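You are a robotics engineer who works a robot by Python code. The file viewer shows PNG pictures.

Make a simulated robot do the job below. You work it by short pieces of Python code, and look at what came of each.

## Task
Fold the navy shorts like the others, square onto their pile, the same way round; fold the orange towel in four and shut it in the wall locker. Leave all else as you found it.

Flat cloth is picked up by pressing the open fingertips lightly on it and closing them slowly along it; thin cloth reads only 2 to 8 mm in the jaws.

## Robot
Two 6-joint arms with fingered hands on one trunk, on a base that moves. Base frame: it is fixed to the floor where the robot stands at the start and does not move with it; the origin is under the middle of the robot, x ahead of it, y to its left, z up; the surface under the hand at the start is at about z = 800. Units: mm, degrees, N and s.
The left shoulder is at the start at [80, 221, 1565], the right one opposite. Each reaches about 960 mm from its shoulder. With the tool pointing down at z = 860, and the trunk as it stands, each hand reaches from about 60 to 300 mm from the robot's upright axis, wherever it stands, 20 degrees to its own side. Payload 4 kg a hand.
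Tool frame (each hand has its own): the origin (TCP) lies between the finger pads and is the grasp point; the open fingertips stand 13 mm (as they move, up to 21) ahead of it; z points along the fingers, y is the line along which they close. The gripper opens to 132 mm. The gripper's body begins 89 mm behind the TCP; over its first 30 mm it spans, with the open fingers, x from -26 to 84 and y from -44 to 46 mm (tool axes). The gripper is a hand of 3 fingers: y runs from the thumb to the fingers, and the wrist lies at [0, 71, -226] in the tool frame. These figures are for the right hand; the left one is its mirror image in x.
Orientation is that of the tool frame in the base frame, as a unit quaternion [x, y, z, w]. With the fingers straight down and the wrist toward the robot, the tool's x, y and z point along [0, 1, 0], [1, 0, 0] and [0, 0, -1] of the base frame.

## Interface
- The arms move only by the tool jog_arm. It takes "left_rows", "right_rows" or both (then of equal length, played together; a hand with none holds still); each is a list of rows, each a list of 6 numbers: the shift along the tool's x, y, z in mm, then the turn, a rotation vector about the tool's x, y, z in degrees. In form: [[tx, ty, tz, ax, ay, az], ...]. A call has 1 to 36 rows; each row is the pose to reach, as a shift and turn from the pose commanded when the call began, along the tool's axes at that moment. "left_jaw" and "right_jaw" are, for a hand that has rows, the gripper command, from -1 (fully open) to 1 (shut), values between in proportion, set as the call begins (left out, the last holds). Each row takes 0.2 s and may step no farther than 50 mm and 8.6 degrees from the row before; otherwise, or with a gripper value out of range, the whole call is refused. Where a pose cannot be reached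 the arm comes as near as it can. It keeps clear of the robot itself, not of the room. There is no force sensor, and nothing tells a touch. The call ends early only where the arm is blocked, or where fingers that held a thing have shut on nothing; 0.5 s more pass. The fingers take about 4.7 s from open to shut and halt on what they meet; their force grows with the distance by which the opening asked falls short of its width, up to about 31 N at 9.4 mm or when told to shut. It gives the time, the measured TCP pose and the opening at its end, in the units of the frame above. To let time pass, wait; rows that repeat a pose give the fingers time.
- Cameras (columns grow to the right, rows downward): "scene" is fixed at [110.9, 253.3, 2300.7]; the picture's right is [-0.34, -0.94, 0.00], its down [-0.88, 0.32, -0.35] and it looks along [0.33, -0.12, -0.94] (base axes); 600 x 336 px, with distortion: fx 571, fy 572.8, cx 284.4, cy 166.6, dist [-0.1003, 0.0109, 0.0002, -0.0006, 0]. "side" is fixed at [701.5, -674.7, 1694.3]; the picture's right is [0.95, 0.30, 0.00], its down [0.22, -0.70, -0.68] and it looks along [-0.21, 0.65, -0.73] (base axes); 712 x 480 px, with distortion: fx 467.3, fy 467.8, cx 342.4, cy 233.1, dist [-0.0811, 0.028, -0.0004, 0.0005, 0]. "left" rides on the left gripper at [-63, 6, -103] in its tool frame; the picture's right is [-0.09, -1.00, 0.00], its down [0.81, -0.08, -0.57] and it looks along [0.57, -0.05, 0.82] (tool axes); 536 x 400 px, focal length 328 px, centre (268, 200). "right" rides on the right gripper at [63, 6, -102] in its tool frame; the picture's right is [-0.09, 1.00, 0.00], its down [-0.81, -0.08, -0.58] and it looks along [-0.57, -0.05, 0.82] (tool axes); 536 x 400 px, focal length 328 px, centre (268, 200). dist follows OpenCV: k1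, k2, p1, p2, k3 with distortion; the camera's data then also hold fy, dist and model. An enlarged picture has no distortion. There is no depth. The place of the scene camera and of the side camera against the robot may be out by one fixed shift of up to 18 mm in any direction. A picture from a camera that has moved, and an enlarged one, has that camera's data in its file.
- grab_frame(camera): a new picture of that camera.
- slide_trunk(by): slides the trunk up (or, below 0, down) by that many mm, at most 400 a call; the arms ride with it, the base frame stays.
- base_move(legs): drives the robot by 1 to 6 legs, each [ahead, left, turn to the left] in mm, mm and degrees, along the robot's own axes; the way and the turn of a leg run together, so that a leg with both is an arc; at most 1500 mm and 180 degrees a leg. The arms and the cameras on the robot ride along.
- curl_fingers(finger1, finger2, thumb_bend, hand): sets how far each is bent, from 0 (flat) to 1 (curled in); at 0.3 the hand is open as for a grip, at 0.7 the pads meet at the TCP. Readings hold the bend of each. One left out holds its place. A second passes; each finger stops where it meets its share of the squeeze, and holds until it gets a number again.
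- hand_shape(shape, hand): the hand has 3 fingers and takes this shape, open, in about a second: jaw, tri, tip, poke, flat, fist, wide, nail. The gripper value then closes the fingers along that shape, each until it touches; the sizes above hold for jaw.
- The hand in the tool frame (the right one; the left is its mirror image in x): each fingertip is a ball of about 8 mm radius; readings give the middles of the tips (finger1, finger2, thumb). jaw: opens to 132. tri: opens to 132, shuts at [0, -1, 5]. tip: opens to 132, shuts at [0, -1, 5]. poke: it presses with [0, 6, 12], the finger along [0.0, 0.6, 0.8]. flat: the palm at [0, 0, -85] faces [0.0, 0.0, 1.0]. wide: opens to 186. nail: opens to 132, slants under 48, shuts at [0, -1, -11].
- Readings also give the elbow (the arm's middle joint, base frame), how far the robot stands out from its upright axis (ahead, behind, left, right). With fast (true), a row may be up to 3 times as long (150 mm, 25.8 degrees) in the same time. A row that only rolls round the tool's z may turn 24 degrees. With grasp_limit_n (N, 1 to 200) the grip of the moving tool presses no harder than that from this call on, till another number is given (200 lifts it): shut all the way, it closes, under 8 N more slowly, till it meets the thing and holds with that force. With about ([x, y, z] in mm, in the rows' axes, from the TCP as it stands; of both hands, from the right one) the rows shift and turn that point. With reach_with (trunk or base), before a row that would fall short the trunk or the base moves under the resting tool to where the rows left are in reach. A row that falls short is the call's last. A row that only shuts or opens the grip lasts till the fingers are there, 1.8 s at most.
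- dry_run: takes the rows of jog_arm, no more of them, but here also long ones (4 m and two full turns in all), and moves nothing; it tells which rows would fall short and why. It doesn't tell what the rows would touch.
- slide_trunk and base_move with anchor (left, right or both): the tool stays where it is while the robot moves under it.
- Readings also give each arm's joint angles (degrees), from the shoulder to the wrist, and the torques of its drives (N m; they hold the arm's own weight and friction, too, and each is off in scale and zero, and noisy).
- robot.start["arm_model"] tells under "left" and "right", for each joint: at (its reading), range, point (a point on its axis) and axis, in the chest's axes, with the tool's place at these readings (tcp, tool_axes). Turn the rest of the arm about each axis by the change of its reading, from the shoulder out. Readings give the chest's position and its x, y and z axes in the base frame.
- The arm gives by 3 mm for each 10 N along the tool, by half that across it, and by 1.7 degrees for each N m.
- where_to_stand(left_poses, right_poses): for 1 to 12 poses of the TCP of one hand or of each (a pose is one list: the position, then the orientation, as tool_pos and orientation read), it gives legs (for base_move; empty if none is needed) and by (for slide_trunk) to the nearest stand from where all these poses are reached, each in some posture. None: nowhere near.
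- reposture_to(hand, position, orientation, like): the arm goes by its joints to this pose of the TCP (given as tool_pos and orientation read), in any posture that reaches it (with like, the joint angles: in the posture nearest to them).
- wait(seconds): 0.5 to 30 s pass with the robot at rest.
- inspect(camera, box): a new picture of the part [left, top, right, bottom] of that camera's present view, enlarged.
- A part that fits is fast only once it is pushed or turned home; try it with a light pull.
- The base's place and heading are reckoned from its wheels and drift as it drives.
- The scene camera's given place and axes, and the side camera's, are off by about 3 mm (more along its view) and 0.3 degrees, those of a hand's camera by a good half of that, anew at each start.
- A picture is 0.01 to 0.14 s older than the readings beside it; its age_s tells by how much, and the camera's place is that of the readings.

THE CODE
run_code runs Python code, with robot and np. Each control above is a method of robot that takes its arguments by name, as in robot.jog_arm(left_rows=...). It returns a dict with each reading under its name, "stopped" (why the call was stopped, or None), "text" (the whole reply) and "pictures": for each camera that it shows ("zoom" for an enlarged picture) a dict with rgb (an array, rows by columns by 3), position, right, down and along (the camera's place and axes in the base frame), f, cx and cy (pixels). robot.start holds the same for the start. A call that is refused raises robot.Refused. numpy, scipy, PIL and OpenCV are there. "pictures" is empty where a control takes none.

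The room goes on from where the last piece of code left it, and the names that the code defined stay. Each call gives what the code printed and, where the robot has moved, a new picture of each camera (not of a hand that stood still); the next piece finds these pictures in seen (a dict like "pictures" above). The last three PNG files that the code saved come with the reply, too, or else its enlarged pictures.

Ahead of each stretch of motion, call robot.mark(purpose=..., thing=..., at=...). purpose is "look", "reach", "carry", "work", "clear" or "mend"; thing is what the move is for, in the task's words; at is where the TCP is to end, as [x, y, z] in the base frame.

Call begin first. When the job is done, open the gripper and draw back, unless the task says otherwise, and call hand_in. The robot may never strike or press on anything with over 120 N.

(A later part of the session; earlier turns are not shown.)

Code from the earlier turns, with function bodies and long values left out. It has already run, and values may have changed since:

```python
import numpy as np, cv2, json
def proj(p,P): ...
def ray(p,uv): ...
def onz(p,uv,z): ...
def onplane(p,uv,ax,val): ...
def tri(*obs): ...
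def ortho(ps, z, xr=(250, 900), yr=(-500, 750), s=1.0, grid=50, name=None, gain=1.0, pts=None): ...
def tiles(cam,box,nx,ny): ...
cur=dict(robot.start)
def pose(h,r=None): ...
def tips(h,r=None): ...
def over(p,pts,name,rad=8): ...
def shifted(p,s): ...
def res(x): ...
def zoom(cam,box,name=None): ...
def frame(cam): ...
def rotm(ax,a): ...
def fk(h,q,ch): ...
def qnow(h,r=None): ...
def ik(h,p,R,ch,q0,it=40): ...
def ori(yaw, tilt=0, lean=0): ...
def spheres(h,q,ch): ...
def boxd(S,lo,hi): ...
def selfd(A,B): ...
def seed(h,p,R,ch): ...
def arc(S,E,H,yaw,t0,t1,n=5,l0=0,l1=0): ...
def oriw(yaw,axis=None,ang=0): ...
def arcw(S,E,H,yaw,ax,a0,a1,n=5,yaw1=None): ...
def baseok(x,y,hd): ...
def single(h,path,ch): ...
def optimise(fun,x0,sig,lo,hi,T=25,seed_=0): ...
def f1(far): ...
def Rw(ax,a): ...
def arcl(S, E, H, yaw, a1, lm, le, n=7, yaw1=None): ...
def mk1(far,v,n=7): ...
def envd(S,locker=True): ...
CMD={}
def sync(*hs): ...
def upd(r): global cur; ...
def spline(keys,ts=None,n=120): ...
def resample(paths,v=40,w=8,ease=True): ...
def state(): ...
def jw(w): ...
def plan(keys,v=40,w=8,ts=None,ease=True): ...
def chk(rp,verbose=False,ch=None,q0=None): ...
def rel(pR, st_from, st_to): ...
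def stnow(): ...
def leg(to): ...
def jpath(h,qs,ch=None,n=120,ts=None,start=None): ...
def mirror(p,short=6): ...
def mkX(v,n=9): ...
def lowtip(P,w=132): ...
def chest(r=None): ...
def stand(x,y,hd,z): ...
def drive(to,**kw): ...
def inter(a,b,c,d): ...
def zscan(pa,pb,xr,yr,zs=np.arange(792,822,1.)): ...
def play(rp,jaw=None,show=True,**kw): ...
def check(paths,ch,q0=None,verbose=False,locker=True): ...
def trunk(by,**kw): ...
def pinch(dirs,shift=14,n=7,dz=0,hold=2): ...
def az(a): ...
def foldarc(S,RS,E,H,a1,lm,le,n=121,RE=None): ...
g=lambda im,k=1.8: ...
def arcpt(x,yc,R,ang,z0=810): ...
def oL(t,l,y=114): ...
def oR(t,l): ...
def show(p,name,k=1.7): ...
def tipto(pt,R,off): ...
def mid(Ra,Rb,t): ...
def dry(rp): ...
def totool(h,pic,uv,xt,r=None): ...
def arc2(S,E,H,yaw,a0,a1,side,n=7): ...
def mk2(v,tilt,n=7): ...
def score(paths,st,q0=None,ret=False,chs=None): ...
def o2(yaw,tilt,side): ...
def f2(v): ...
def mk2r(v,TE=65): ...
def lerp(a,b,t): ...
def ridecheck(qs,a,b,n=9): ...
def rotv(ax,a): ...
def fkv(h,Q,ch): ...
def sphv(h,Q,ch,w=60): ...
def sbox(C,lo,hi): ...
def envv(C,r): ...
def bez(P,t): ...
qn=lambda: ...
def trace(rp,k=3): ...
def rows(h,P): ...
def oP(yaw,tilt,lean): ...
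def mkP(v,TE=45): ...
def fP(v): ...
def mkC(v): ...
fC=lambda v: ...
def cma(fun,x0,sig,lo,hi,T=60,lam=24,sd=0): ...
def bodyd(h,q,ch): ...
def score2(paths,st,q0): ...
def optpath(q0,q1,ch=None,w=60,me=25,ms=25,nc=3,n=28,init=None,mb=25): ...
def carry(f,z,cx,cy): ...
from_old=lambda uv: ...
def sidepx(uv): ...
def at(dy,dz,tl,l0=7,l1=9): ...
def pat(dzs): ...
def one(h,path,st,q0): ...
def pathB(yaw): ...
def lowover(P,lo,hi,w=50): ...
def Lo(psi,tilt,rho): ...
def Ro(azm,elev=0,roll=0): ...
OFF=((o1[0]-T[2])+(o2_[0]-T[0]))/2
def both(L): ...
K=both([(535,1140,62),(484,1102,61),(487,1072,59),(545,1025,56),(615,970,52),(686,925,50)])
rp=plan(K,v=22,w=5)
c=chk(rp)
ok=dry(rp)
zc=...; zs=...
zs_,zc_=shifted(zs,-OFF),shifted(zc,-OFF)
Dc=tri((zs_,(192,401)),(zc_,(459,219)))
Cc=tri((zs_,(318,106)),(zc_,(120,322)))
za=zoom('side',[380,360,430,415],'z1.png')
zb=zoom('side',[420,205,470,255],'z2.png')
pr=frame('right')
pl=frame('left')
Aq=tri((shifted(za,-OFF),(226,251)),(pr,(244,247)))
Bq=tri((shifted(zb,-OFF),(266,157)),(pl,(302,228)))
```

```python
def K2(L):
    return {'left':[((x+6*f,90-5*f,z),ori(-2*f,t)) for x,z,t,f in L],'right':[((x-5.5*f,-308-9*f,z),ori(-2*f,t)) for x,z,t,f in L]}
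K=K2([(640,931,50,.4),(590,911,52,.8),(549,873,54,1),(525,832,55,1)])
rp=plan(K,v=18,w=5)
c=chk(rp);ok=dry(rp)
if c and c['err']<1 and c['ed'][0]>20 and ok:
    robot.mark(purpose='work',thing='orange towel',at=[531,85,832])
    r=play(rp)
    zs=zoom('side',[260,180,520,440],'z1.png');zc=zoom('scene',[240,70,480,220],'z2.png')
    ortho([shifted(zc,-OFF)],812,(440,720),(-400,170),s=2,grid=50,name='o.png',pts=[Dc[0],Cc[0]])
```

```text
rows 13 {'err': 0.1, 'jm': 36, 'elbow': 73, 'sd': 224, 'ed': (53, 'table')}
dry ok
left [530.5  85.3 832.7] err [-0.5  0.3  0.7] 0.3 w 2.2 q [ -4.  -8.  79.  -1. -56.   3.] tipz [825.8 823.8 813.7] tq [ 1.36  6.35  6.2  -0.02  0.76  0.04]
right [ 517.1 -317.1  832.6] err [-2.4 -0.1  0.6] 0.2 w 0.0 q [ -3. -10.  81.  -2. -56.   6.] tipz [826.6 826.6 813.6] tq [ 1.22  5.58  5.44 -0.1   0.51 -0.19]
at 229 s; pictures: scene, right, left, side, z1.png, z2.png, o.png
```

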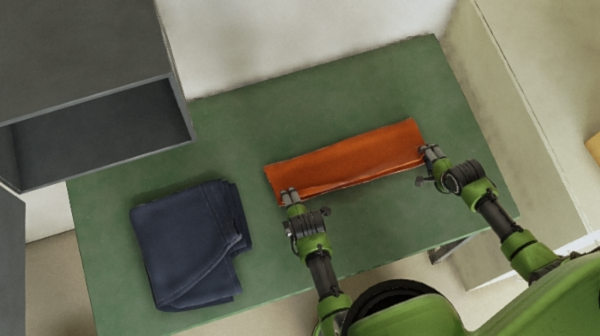

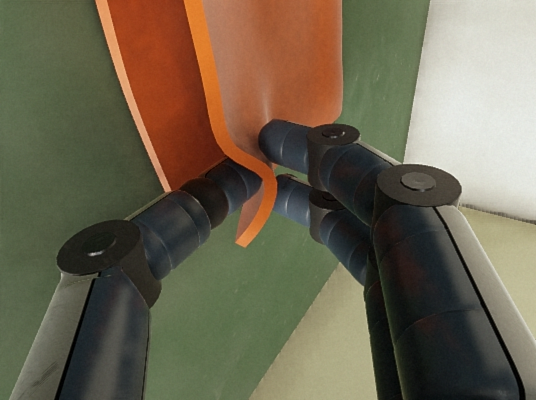

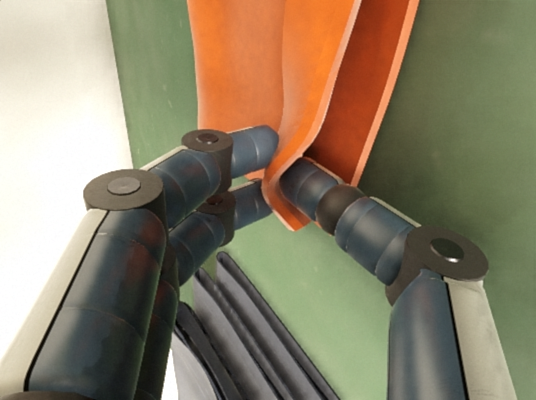

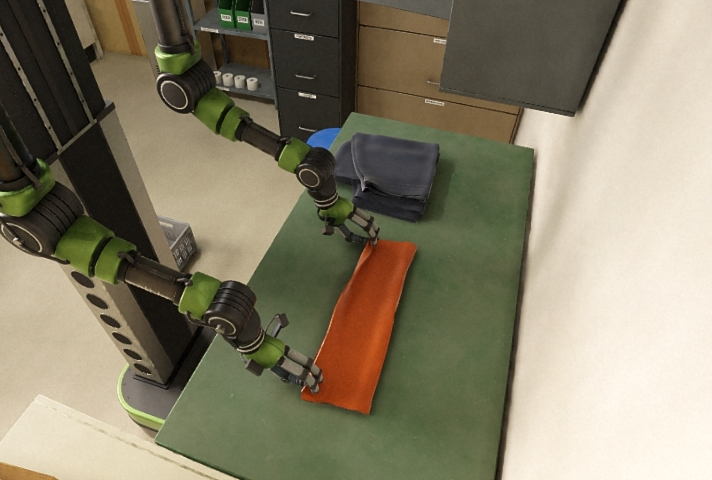

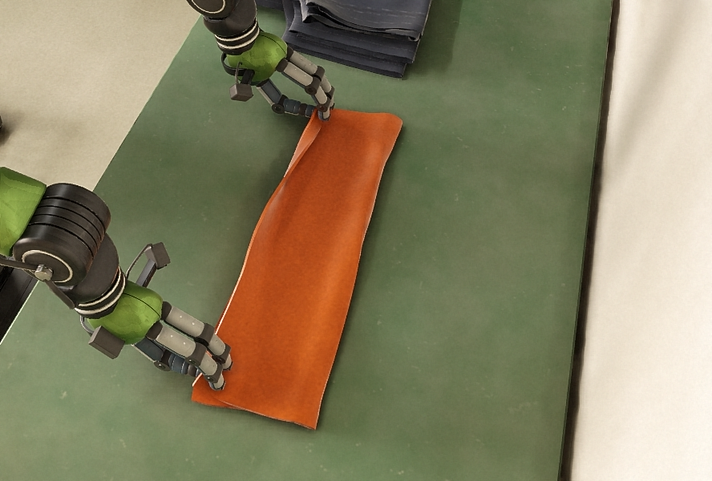

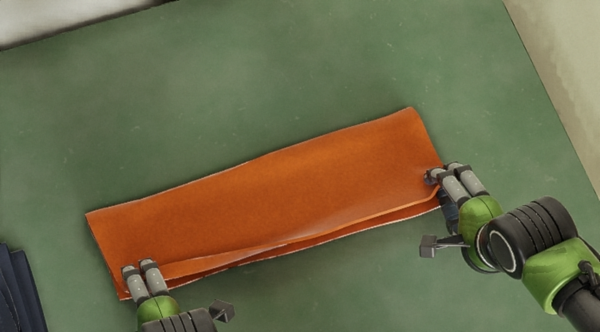

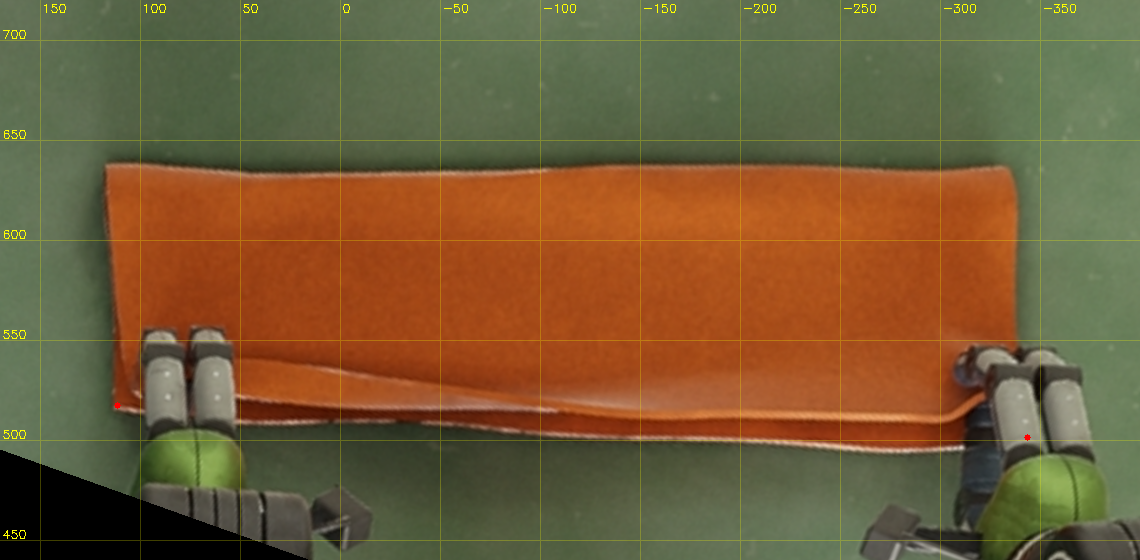

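```python
S0=((568,-322,813),ori(-91,-8));S1=((570,-120,1020),ori(-91,25));S2=((574,95,845),ori(-91,55));S3=((574,160,890),ori(-91,55))
PK=((528,0,818),ori(0,25))
for st in [(10,0,0,1400),(60,0,0,1400),(60,50,0,1400),(60,100,0,1400),(100,50,0,1445),(100,100,0,1445),(100,50,0,1400),(130,80,0,1545)]:
    c_=stand(*st);o=[]
    for p,R in (S0,S1,S2,S3):
        q,er=ik('right',np.array(p,float),R,c_,[0,20,60,0,-80,90]);o.append((q.round().astype(int).tolist(),round(er),round(envd(spheres('right',q,c_))[0])))
    q,er=ik('left',np.array(PK[0],float),PK[1],c_,[-20,20,60,0,-80,0])
    print(st,o,'L',q.round().tolist(),round(er))
```

```text
(10, 0, 0, 1400) [([23, 21, 69, 46, -106, 75], 0, 58), ([-16, 27, 100, 17, -115, 116], 34, 200), ([-44, 69, 15, -11, -68, 139], 84, -47), ([-48, 69, 15, -10, -82, 141], 363, -9)] L [-28.0, 12.0, 86.0, 7.0, -112.0, 30.0] 0
(60, 0, 0, 1400) [([25, 14, 80, 46, -110, 76], 0, 58), ([-18, 21, 111, 18, -115, 119], 53, 181), ([-47, 59, 15, -10, -74, 142], 151, -5), ([-51, 76, 15, -9, -68, 146], 171, -48)] L [-31.0, 5.0, 95.0, 8.0, -113.0, 34.0] 0
(60, 50, 0, 1400) [([30, 17, 75, 45, -113, 71], 0, 58), ([-11, 19, 113, 19, -115, 114], 66, 177), ([-44, 41, 38, -11, -89, 136], 0, 66), ([-48, 58, 15, -10, -81, 141], 29, 6)] L [-37.0, 10.0, 90.0, 10.0, -111.0, 39.0] 0
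(60, 100, 0, 1400) [([35, 22, 68, 43, -114, 65], 0, 58), ([-5, 18, 115, 20, -115, 109], 78, 175), ([-40, 32, 53, -11, -95, 131], 0, 66), ([-45, 40, 46, -10, -97, 135], 0, 28)] L [-42.0, 15.0, 83.0, 10.0, -109.0, 44.0] 0
(100, 50, 0, 1445) [([33, 13, 74, 42, -111, 65], 0, 58), ([-12, 10, 117, 17, -115, 113], 38, 201), ([-46, 37, 37, -10, -85, 139], 0, 66), ([-51, 51, 17, -9, -80, 144], 0, 28)] L [-40.0, 5.0, 88.0, 10.0, -104.0, 42.0] 0
(100, 100, 0, 1445) [([38, 18, 67, 40, -112, 59], 0, 58), ([-5, 9, 119, 18, -115, 107], 49, 199), ([-43, 27, 53, -11, -91, 135], 0, 66), ([-47, 36, 47, -10, -94, 139], 0, 28)] L [-45.0, 10.0, 81.0, 11.0, -102.0, 46.0] 0
(100, 50, 0, 1400) [([33, 12, 82, 45, -115, 71], 6, 58), ([-12, 15, 121, 19, -115, 116], 80, 165), ([-46, 33, 51, -10, -95, 137], 0, 66), ([-51, 43, 41, -9, -96, 142], 0, 28)] L [-40.0, 5.0, 96.0, 10.0, -112.0, 43.0] 0
(130, 80, 0, 1545) [([38, 18, 48, 37, -98, 48], 0, 58), ([-9, -1, 112, 16, -108, 105], 0, 247), ([-47, 41, 15, -11, -63, 143], 52, 40), ([-51, 44, 18, -9, -74, 145], 227, 4)] L [-46.0, 8.0, 67.0, 11.0, -86.0, 44.0] 0
at 229 s; pictures: none, as the robot has not moved
```

```python
ST2=[90,100,0,1445];c2=stand(*ST2)
LW=(np.array([525.,530,980]),ori(38,55));LWpre=rel(LW,stnow(),ST2);print(LWpre[0])
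HOV=(np.array([566.,-326,880]),ori(-91,4))
pL,RLc=CMD['left'];pR,RRc=CMD['right']
relL=[(pL+d,RLc) for d in np.array([[0,0,2],[-1,0,5],[-2,0,7],[-3,0,8]])]
relR=[(pR+d,RRc) for d in np.array([[-1,0,2],[-2,0,5],[-3,0,7],[-4,0,8]])]
sv=dict(CMD);CMD['left']=relL[-1];CMD['right']=relR[-1]
K={'left':[(pL+[-34,0,12],RLc),((470,150,930),ori(8,55)),LWpre],'right':[(pR+[-36,0,12],RRc),((500,-322,885),ori(-35,35)),HOV]}
rp2=plan(K,v=34,w=8,ts=[0,.14,.5,1]);CMD.update(sv)
rp={'left':relL+rp2['left'],'right':relR+rp2['right']}
c=chk(rp,True);ok=dry(rp)
qL=c['Q'][-1]['left']
ridecheck({'left':qL},stnow(),ST2)
for p,R in (HOV,S0,((570,-120,1010),ori(-91,42)),S2,((574,140,862),ori(-91,55))):
    q,er=ik('right',np.array(p,float),R,c2,[0,20,60,0,-80,90]);S=spheres('right',q,c2)
    print(q.round(),round(er),envd(S),round(selfd(spheres('left',qL,c2),S)))
```

```text
[ 441.58745743  324.32636943 1079.6       ]
0 l [531.  85. 834.] [ -5.  -8.  79.  -1. -56.   3.] 0.0 55 table | 0 r [ 518. -317.  834.] [ -3. -10.  81.  -2. -56.   6.] 0.0 55 table | self 228
1 l [530.  85. 837.] [ -5.  -8.  80.  -1. -57.   3.] 0.0 58 table | 1 r [ 518. -317.  837.] [ -3. -10.  82.  -2. -57.   6.] 0.0 58 table | self 228
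2 l [529.  85. 839.] [ -5.  -9.  81.  -1. -57.   3.] 0.0 60 table | 2 r [ 516. -317.  839.] [ -3. -11.  83.  -2. -57.   6.] 0.0 60 table | self 228
3 l [528.  85. 840.] [ -5.  -9.  81.  -1. -58.   3.] 0.0 61 table | 3 r [ 516. -317.  840.] [ -3. -11.  83.  -2. -57.   6.] 0.0 61 table | self 228
4 l [515.  85. 841.] [ -5. -11.  83.  -1. -57.   3.] 0.0 61 table | 4 r [ 500. -317.  841.] [ -3. -13.  85.  -2. -57.   6.] 0.0 61 table | self 229
5 l [490.  88. 851.] [ -5. -15.  88.  -1. -59.   4.] 0.0 71 table | 5 r [ 484. -317.  849.] [ -5. -15.  89.  -2. -61.  11.] 0.0 73 table | self 227
6 l [483. 100. 868.] [ -3. -17.  93.  -1. -61.   3.] 0.0 89 table | 6 r [ 487. -318.  861.] [ -7. -14.  92.  -3. -69.  19.] 0.0 91 table | self 233
7 l [479. 114. 886.] [ -1. -19.  97.  -1. -64.   3.] 0.0 107 table | 7 r [ 490. -320.  871.] [ -8. -11.  93.  -2. -77.  26.] 0.0 107 table | self 242
8 l [476. 127. 903.] [  1. -20. 101.  -1. -67.   3.] 0.0 124 table | 8 r [ 494. -321.  879.] [ -8.  -9.  93.  -1. -83.  32.] 0.0 121 table | self 254
9 l [472. 141. 919.] [  3. -21. 105.  -1. -69.   3.] 0.0 140 table | 9 r [ 497. -322.  884.] [ -8.  -6.  92.   2. -88.  39.] 0.0 131 table | self 269
10 l [469. 154. 934.] [  4. -21. 108.  -1. -72.   4.] 0.0 155 table | 10 r [ 501. -322.  885.] [ -7.  -3.  90.   4. -91.  44.] 0.0 137 table | self 286
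11 l [465. 168. 950.] [  6. -22. 111.  -1. -74.   5.] 0.0 170 table | 11 r [ 506. -323.  885.] [ -6.  -0.  87.   8. -94.  50.] 0.0 141 table | self 289
12 l [462. 185. 966.] [  8. -22. 114.  -2. -77.   7.] 0.0 187 table | 12 r [ 511. -323.  885.] [ -5.   3.  85.  11. -95.  55.] 0.0 144 table | self 291
13 l [458. 204. 983.] [ 11. -22. 117.  -2. -80.   8.] 0.0 204 table | 13 r [ 518. -324.  885.] [ -3.   5.  82.  15. -95.  60.] 0.0 147 table | self 294
14 l [ 455.  224. 1000.] [ 13. -22. 119.  -2. -83.   9.] 0.0 206 locker | 14 r [ 526. -324.  884.] [ -1.   7.  80.  19. -94.  64.] 0.0 150 table | self 296
15 l [ 451.  246. 1019.] [ 16. -21. 122.  -3. -86.   9.] 0.0 195 locker | 15 r [ 534. -325.  884.] [  1.   9.  77.  24. -93.  69.] 0.0 151 table | self 298
16 l [ 448.  269. 1037.] [ 20. -20. 124.  -3. -89.  10.] 0.0 186 locker | 16 r [ 544. -325.  883.] [  3.  11.  74.  28. -92.  73.] 0.0 151 cab | self 301
17 l [ 445.  294. 1057.] [ 23. -18. 126.  -3. -93.  10.] 0.0 180 locker | 17 r [ 554. -326.  882.] [  5.  14.  70.  32. -89.  77.] 0.0 136 cab | self 302
18 l [ 443.  315. 1073.] [ 26. -16. 127.  -3. -96.  11.] 0.0 177 locker | 18 r [ 562. -326.  881.] [  6.  16.  67.  35. -87.  80.] 0.0 124 cab | self 302
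19 l [ 442.  324. 1080.] [ 27. -15. 128.  -3. -98.  11.] 0.2 176 locker | 19 r [ 566. -326.  880.] [  6.  17.  65.  36. -87.  81.] 0.1 119 cab | self 302
rows 20 {'err': 0.2, 'jm': 17, 'elbow': 65, 'sd': 227, 'ed': (55, 'table')}
dry ok
[(176, 'locker', 122), (168, 'locker', 137), (160, 'locker', 153), (153, 'locker', 171), (147, 'locker', 191), (143, 'locker', 212), (140, 'locker', 233), (139, 'locker', 256), (139, 'locker', 248)]
[  33.   14.   86.   34. -115.   69.] 8 (np.float64(118.85356362593353), 'cab') 302
[  37.   19.   65.   40. -111.   60.] 0 (np.float64(57.566946848866735), 'cab') 302
[ -15.   10.  112.   -2. -115.  104.] 36 (np.float64(200.56235280652567), 'table') 258
[-42.  29.  50. -11. -89. 134.] 0 (np.float64(65.83059339615136), 'table') 117
[-45.  36.  42. -10. -88. 138.] 0 (np.float64(53.570684080668585), 'locker') 76
at 229 s; pictures: scene, side
```

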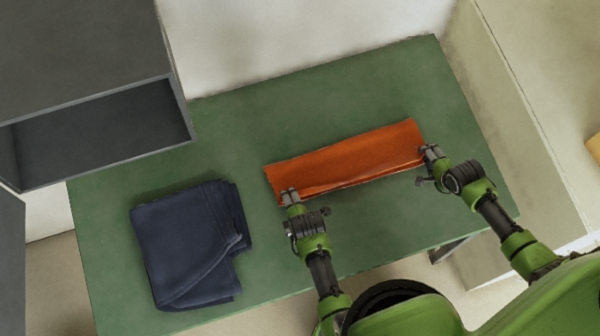

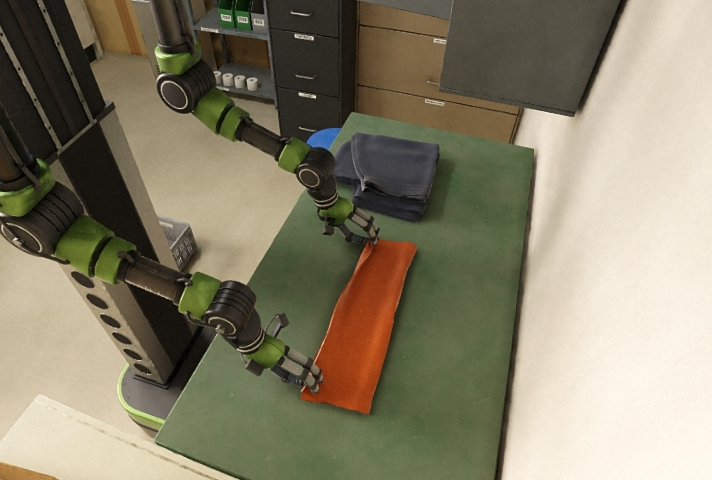

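```python
wL=[(pL+d,RLc) for d in np.array([[-12,0,8],[-26,0,9],[-40,2,14],[-48,8,28]])]
wR=[(pR+d,RRc) for d in np.array([[-13,0,8],[-27,0,9],[-38,0,14],[-42,-1,28]])]
rp={'left':relL+wL,'right':relR+wR}
c=chk(rp);ok=dry(rp)
if c and c['err']<1 and ok:
    robot.mark(purpose='clear',thing='orange towel',at=[483,93,860])
    r=play(rp,jaw={'left':jw(24),'right':jw(24)})
    zs=zoom('side',[260,200,480,440],'z1.png');zc=zoom('scene',[240,90,460,220],'z2.png')
    ortho([shifted(zc,-OFF)],810,(440,720),(-400,170),s=2,grid=50,name='o.png',pts=[Dc[0],Cc[0]])
```

```text
rows 8 {'err': 0.1, 'jm': 48, 'elbow': 79, 'sd': 228, 'ed': (55, 'table')}
dry ok
left [482.6  92.9 860.6] err [-0.4 -0.1  0.6] 0.3 w 19.1 q [ -3. -17.  91.  -0. -60.   1.] tipz [863.2 864.7 836.2] tq [-0.11  3.12  6.43  0.15  0.68 -0.06]
right [ 475.5 -318.8  860.5] err [-2.  -0.8  0.5] 0.1 w 25.7 q [ -4. -18.  92.  -2. -60.   7.] tipz [866.7 866.5 831.5] tq [ 0.95  3.04  5.97 -0.08  0.53 -0.26]
at 231 s; pictures: scene, right, left, side, z1.png, z2.png, o.png
```

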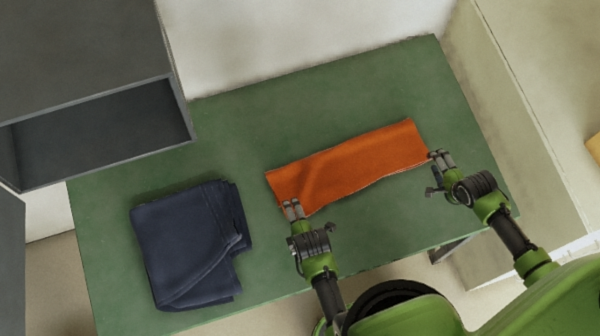

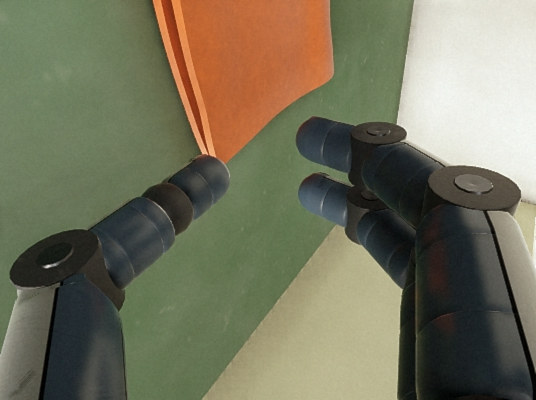

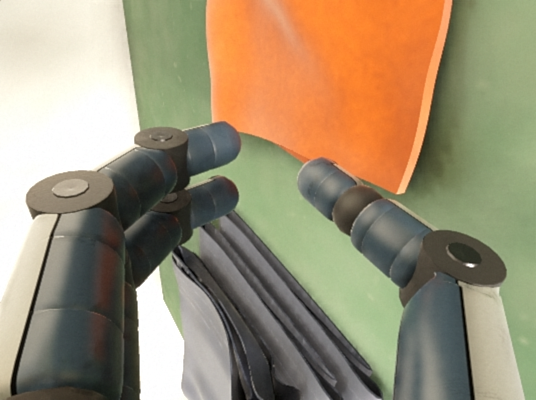

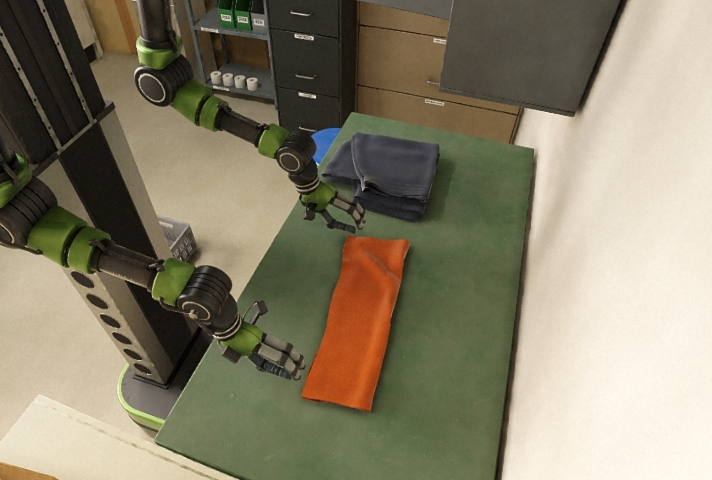

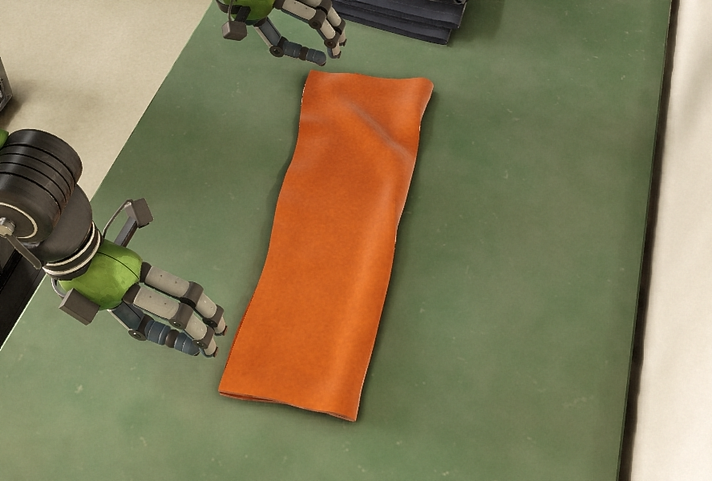

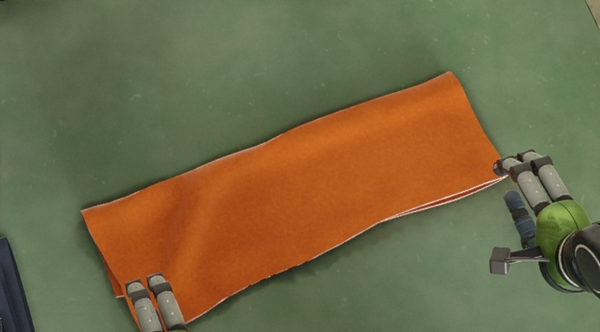

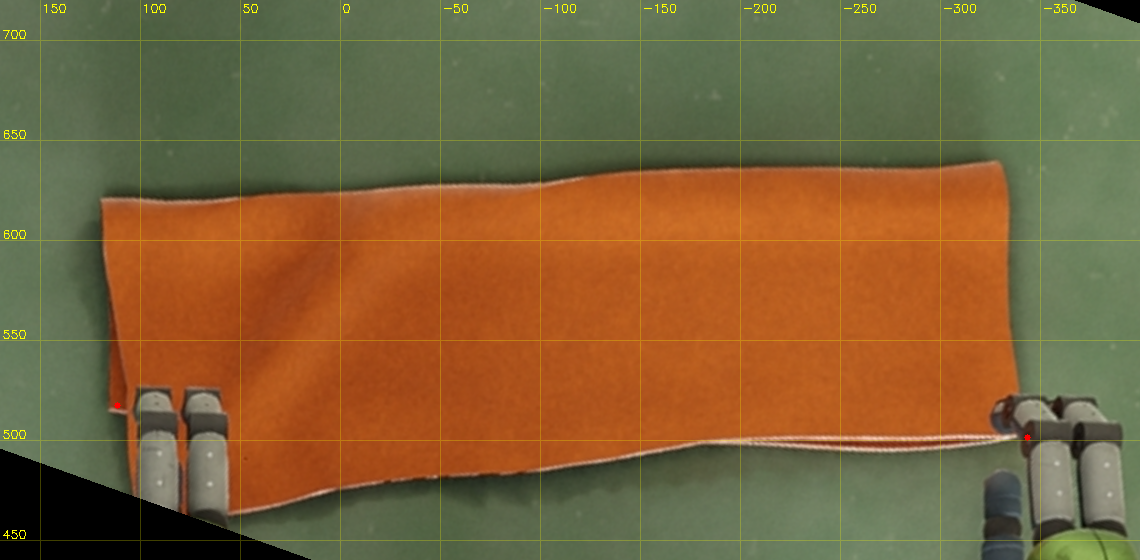

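```python
pl=frame('left');zb=zoom('side',[325,215,425,290],'z1.png');zl=zoom('left',[180,0,500,240],'z2.png')
ortho([pl],808,(420,660),(-80,160),s=3,grid=20,name='o.png')
print(cur['left_fingertips'],cur['left_gripper_width'],robot.wait(seconds=0.5)['left_gripper_width'])
```

```text
[[-12.4, 16.6, 5.3], [11.0, 18.2, 4.8], [0.0, -17.1, 4.2]] 19.1 25.9
at 232 s; pictures: scene, side, z1.png, z2.png, o.png
```

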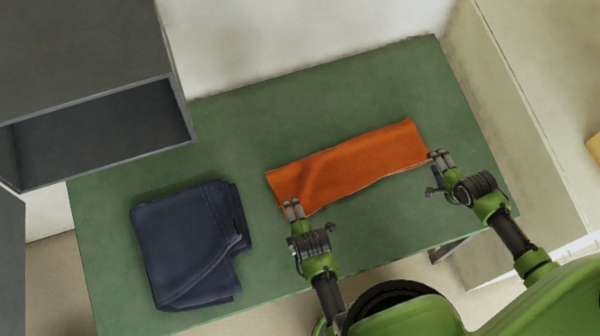

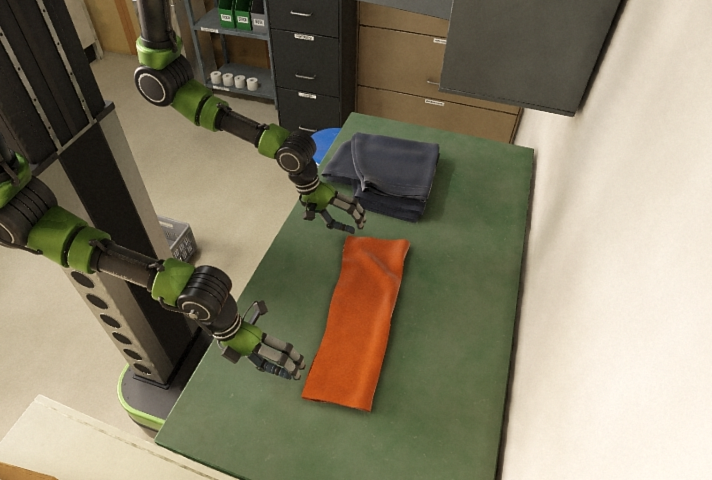

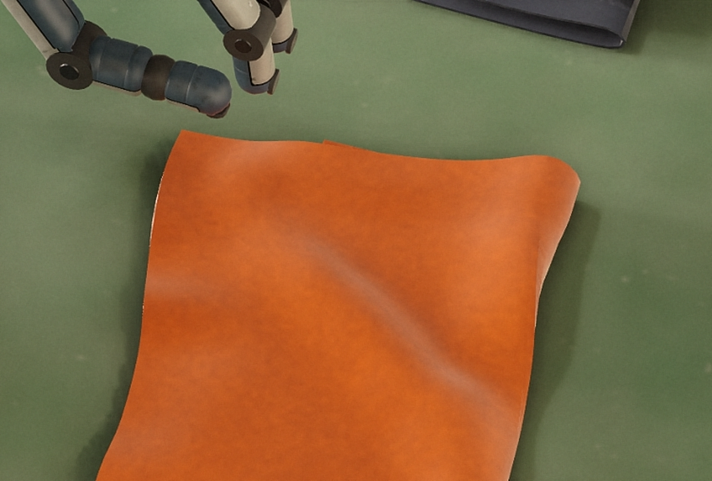

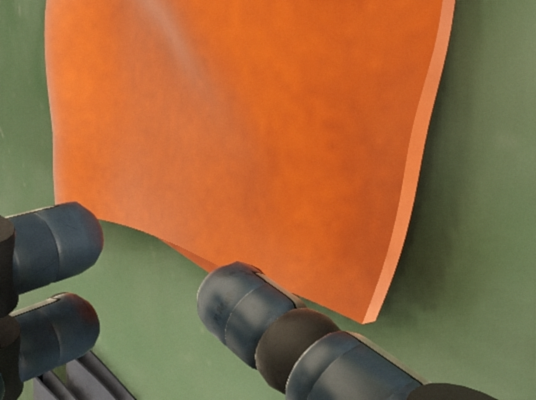

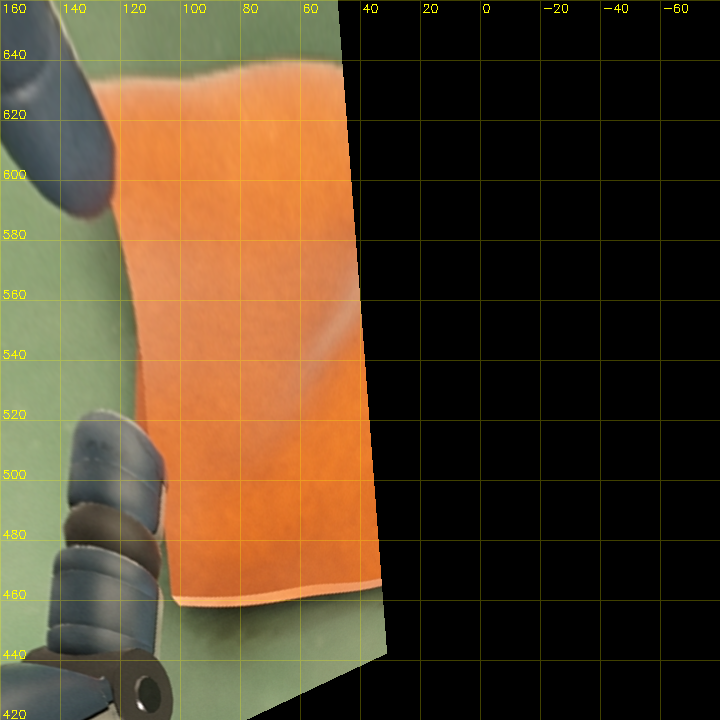

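```python
zb_=shifted(zb,-OFF)
print('B',tri((zb_,(182,129)),(zl,(364,322))))
def curve(pts,n=150):
    pts=np.array(pts,float);t=np.linspace(0,len(pts)-1,n);return np.c_[np.interp(t,range(len(pts)),pts[:,0]),np.interp(t,range(len(pts)),pts[:,1])]
def ctri(p1,c1,p2,us):
    C=curve(c1);return [min((tri((p1,tuple(s)),(p2,u)) for s in C),key=lambda x:x[1][0]) for u in us]
for b in ctri(zb_,[(182,129),(165,165),(155,205),(148,260),(143,310),(138,360)],zl,[(385,265),(402,190),(420,100),(440,10)]):print(b)
print('C',onz(zb_,(324,141),806))
```

```text
B (array([460.1, 101. , 808.3]), [0.9, 0.9])
(array([459.8,  85.5, 809.5]), [0.1, 0.1])
(array([461.1,  67.6, 810.7]), [0.1, 0.1])
(array([463.8,  49.9, 810.6]), [0.0, 0.0])
(array([466.8,  34.4, 808.8]), [0.1, 0.1])
C [515.68708464 112.90049176 806.        ]
at 232 s; pictures: none, as the robot has not moved
```

```python
RB2=ori(0,5)
rp=plan({'left':[((478,84,852),ori(0,26)),((476,79,832),ori(0,7)),((476,79,822),RB2),((476,79,814.5),RB2)]},v=12,w=8)
c=chk(rp);ok=dry(rp)
if c and c['err']<1 and ok:
    robot.mark(purpose='mend',thing='orange towel',at=[476,79,814.5])
    r=play(rp,jaw={'left':jw(35)});print(tips('left'))
```

```text
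rows 9 {'err': 0.1, 'jm': 5, 'elbow': 58, 'sd': 229, 'ed': (81, 'table')}
dry ok
left [475.8  79.4 816.5] err [-0.2  0.4  2. ] 0.2 w 36.5 q [  -4.   13.   59.    3. -107.    4.] tipz [806.2 805.6 801.9] tq [ 0.91 12.41  4.84  0.09  0.02 -0.02]
right [ 475.3 -318.9  860.4] err [-2.2 -0.9  0.4] 0.1 w 25.7 q [ -4. -18.  92.  -2. -59.   7.] tipz [866.6 866.4 831.4] tq [ 0.87  4.19  5.67 -0.07  0.42 -0.25]
[[502.13521147  67.53703837 814.17045544]
 [501.44881365  91.93605719 813.60766035]
 [450.19534175  79.56340789 809.85810465]]
at 234 s; pictures: scene, left, side
```

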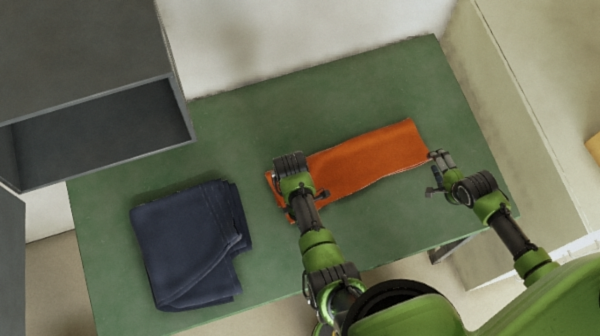

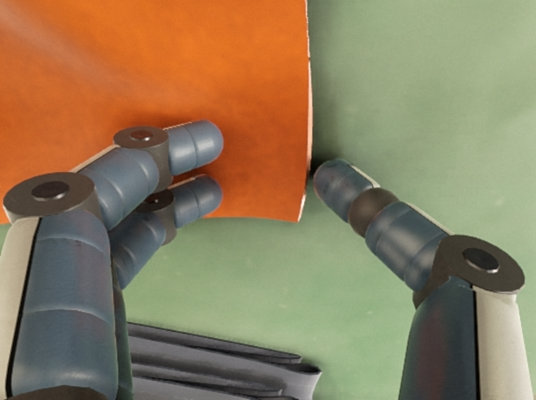

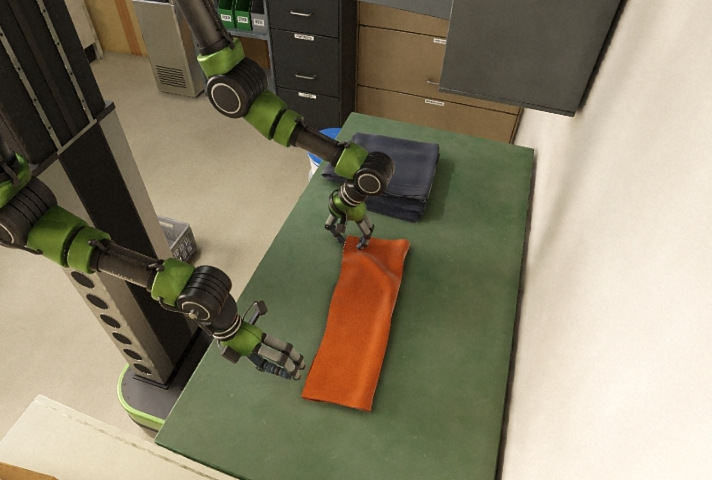

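```python
robot.mark(purpose='mend',thing='orange towel',at=[488,79,813.5])
r=pinch({'left':az(0)},12,6,dz=-1,hold=3)
print(cur['left_fingertips'])
zl=zoom('left',[190,90,370,260],'z2.png');zb=zoom('side',[325,205,425,285],'z1.png')
```

```text
left [488.4  79.  816.5] err [0.4 0.  3. ] 0.4 w 0.5 q [  -4.   16.   56.    3. -106.    4.] tipz [805.4 804.3 803.6] tq [-0.6  11.47  4.41  0.19 -0.09  0.11]
right [ 475.4 -319.   860.4] err [-2.1 -1.   0.4] 0.1 w 25.7 q [ -4. -18.  92.  -2. -60.   7.] tipz [866.6 866.4 831.4] tq [ 0.75  3.11  6.03 -0.05  0.36 -0.25]
[[-12.5, 8.1, 3.9], [11.9, 6.9, 4.9], [-0.3, -9.5, 4.0]]
at 237 s; pictures: scene, left, side, z2.png, z1.png
```

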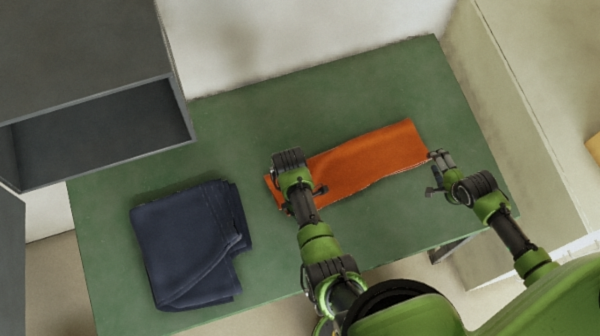

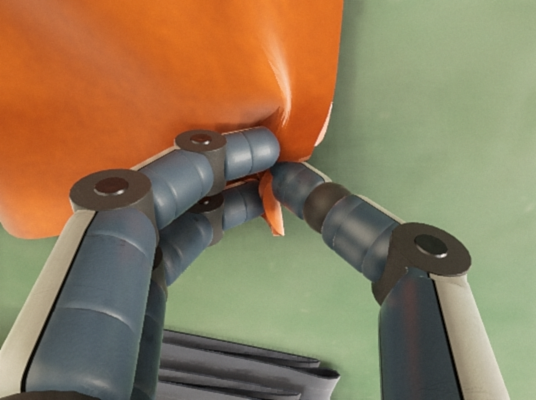

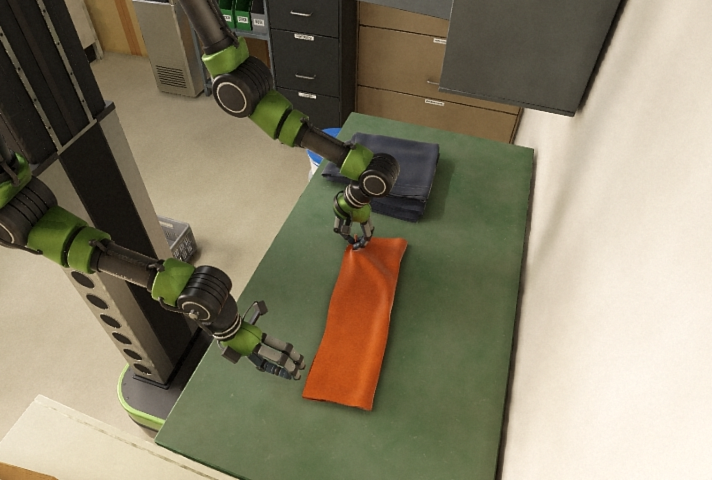

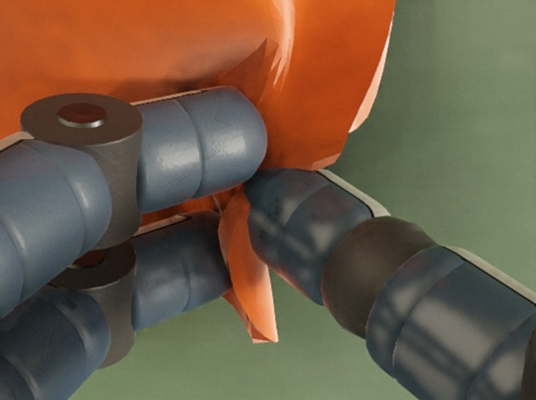

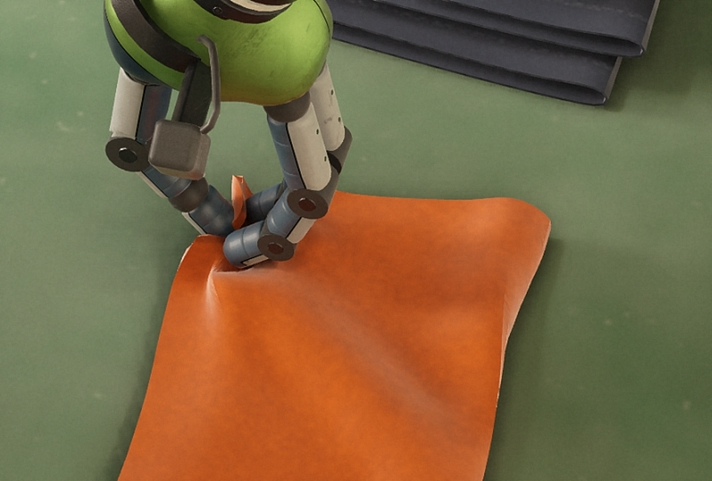

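```python
rp=plan({'left':[((494,79,836),ori(0,12)),((520,80,875),ori(0,28)),((562,82,912),ori(0,42))]},v=16,w=6)
c=chk(rp);ok=dry(rp)
if c and c['err']<1 and ok:
    robot.mark(purpose='mend',thing='orange towel',at=[562,82,912])
    r=play(rp)
    zl=zoom('left',[190,90,370,260],'z2.png');zb=zoom('side',[270,180,470,430],'z1.png')
```

```text
rows 10 {'err': 0.0, 'jm': 9, 'elbow': 59, 'sd': 233, 'ed': (81, 'table')}
dry ok
left [561.4  82.5 912.5] err [-0.6  0.5  0.5] 0.1 w 1.6 q [ -5.  -1.  90.  -0. -87.   5.] tipz [905.9 905.5 898.6] tq [1.41 9.57 7.91 0.13 0.54 0.11]
right [ 475.6 -318.8  860.4] err [-1.9 -0.8  0.4] 0.1 w 25.7 q [ -4. -18.  92.  -2. -60.   7.] tipz [866.6 866.4 831.4] tq [ 0.66  3.27  5.95 -0.07  0.45 -0.25]
at 239 s; pictures: scene, left, side, z2.png, z1.png
```

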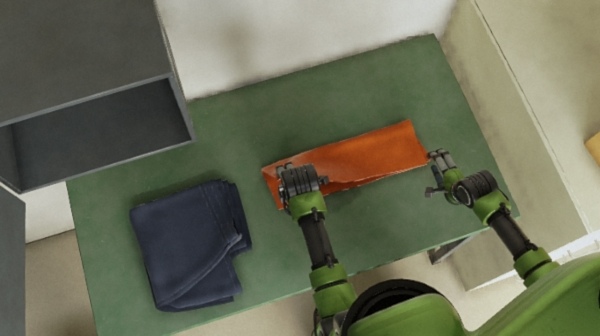

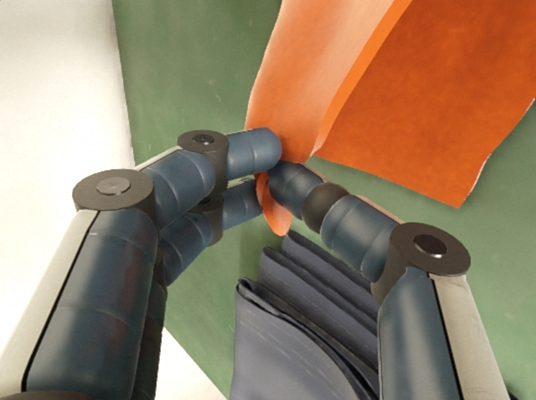

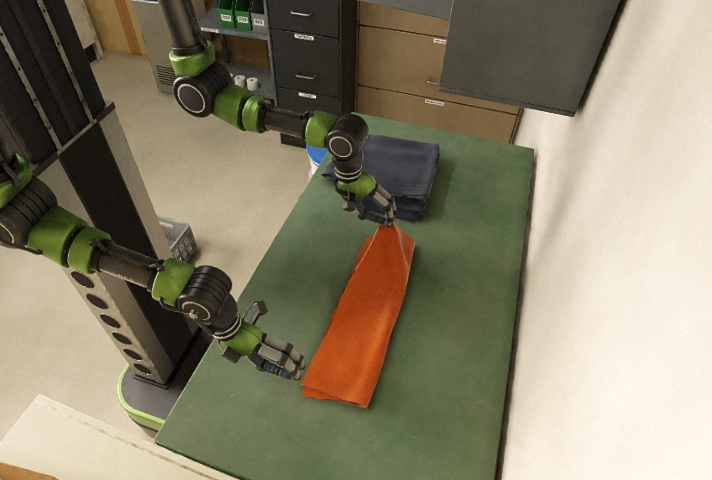

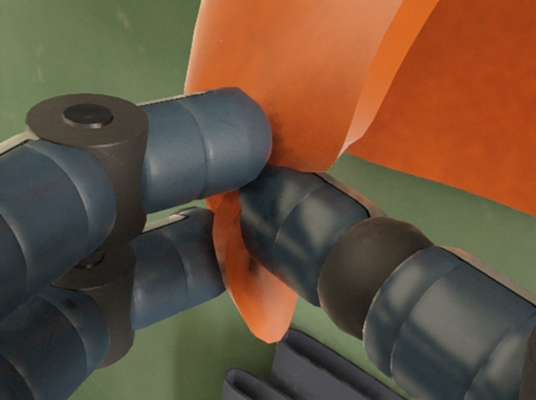

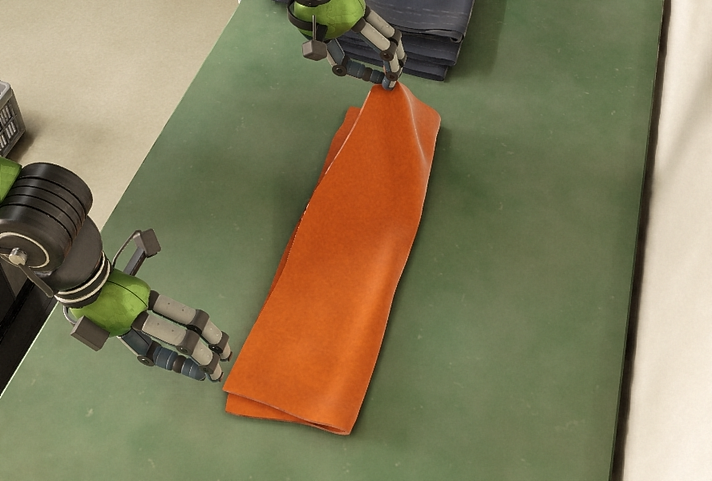

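```python
zc=zoom('scene',[240,95,460,225],'z2.png');zc_=shifted(zc,-OFF);zb_=shifted(zb,-OFF)
ortho([zc_],812,(440,720),(-400,170),s=2,grid=50,name='o.png',pts=[Dc[0],Cc[0]])
for n,u,z in [('A',(223,389),812),('D',(226,411),806),('crR',(349,434),812),('crL',(440,118),812),('C',(349,107),806)]:print(n,onz(zb_,u,z).round())
pr=frame('right');show(pr,'r.png')
```

```text
A [ 491. -318.  812.]
D [ 501. -336.  806.]
crR [ 629. -323.  812.]
crL [630. 125. 812.]
C [507. 113. 806.]
at 239 s; pictures: z2.png, o.png, r.png
```

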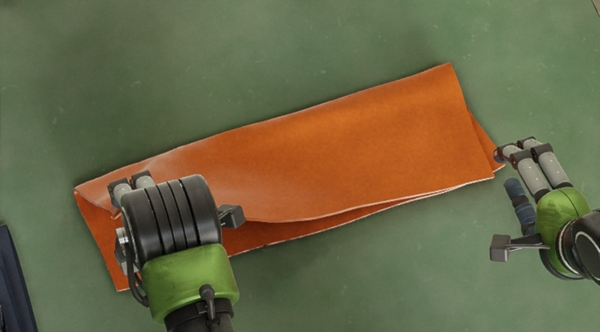

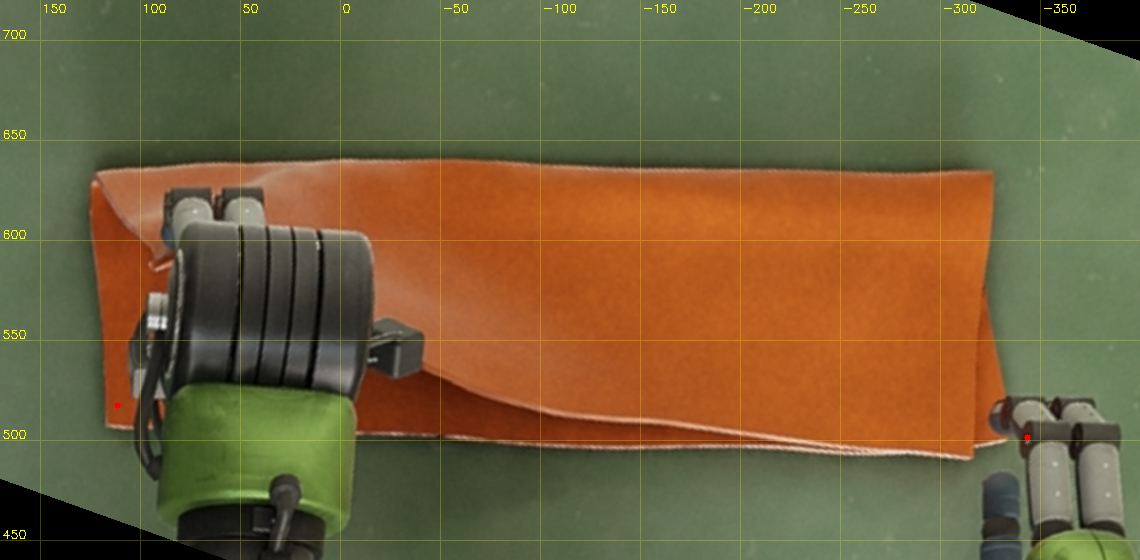

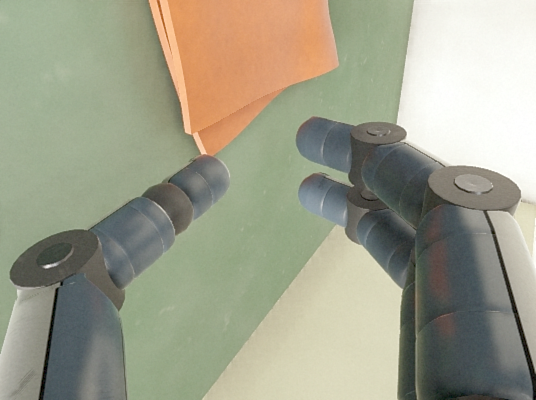

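```python
rp=plan({'left':[((596,76,911),ori(0,46)),((611,73,897),ori(0,48)),((585,76,893),ori(0,50)),((548,82,868),ori(0,53)),((522,90,833),ori(0,55))]},v=14,w=5)
c=chk(rp);ok=dry(rp)
if c and c['err']<1 and ok:
    robot.mark(purpose='mend',thing='orange towel',at=[522,90,833])
    r=play(rp)
    zb=zoom('side',[270,190,470,430],'z1.png');zc=zoom('scene',[240,95,460,225],'z2.png');zc_=shifted(zc,-OFF);zb_=shifted(zb,-OFF)
    ortho([zc_],812,(440,720),(-400,170),s=2,grid=50,name='o.png')
```

```text
rows 14 {'err': 0.2, 'jm': 28, 'elbow': 80, 'sd': 232, 'ed': (54, 'table')}
dry ok
left [521.4  90.3 833.4] err [-0.6  0.3  0.4] 0.3 w 1.6 q [ -4.  -9.  80.  -1. -56.   5.] tipz [826.9 828.2 818.8] tq [-0.01  5.78  7.67  0.07  0.45  0.09]
right [ 475.6 -318.8  860.4] err [-1.9 -0.8  0.4] 0.1 w 25.7 q [ -4. -18.  92.  -2. -60.   7.] tipz [866.6 866.4 831.4] tq [ 0.8   3.48  6.11 -0.08  0.46 -0.24]
at 243 s; pictures: scene, left, side, z1.png, z2.png, o.png
```

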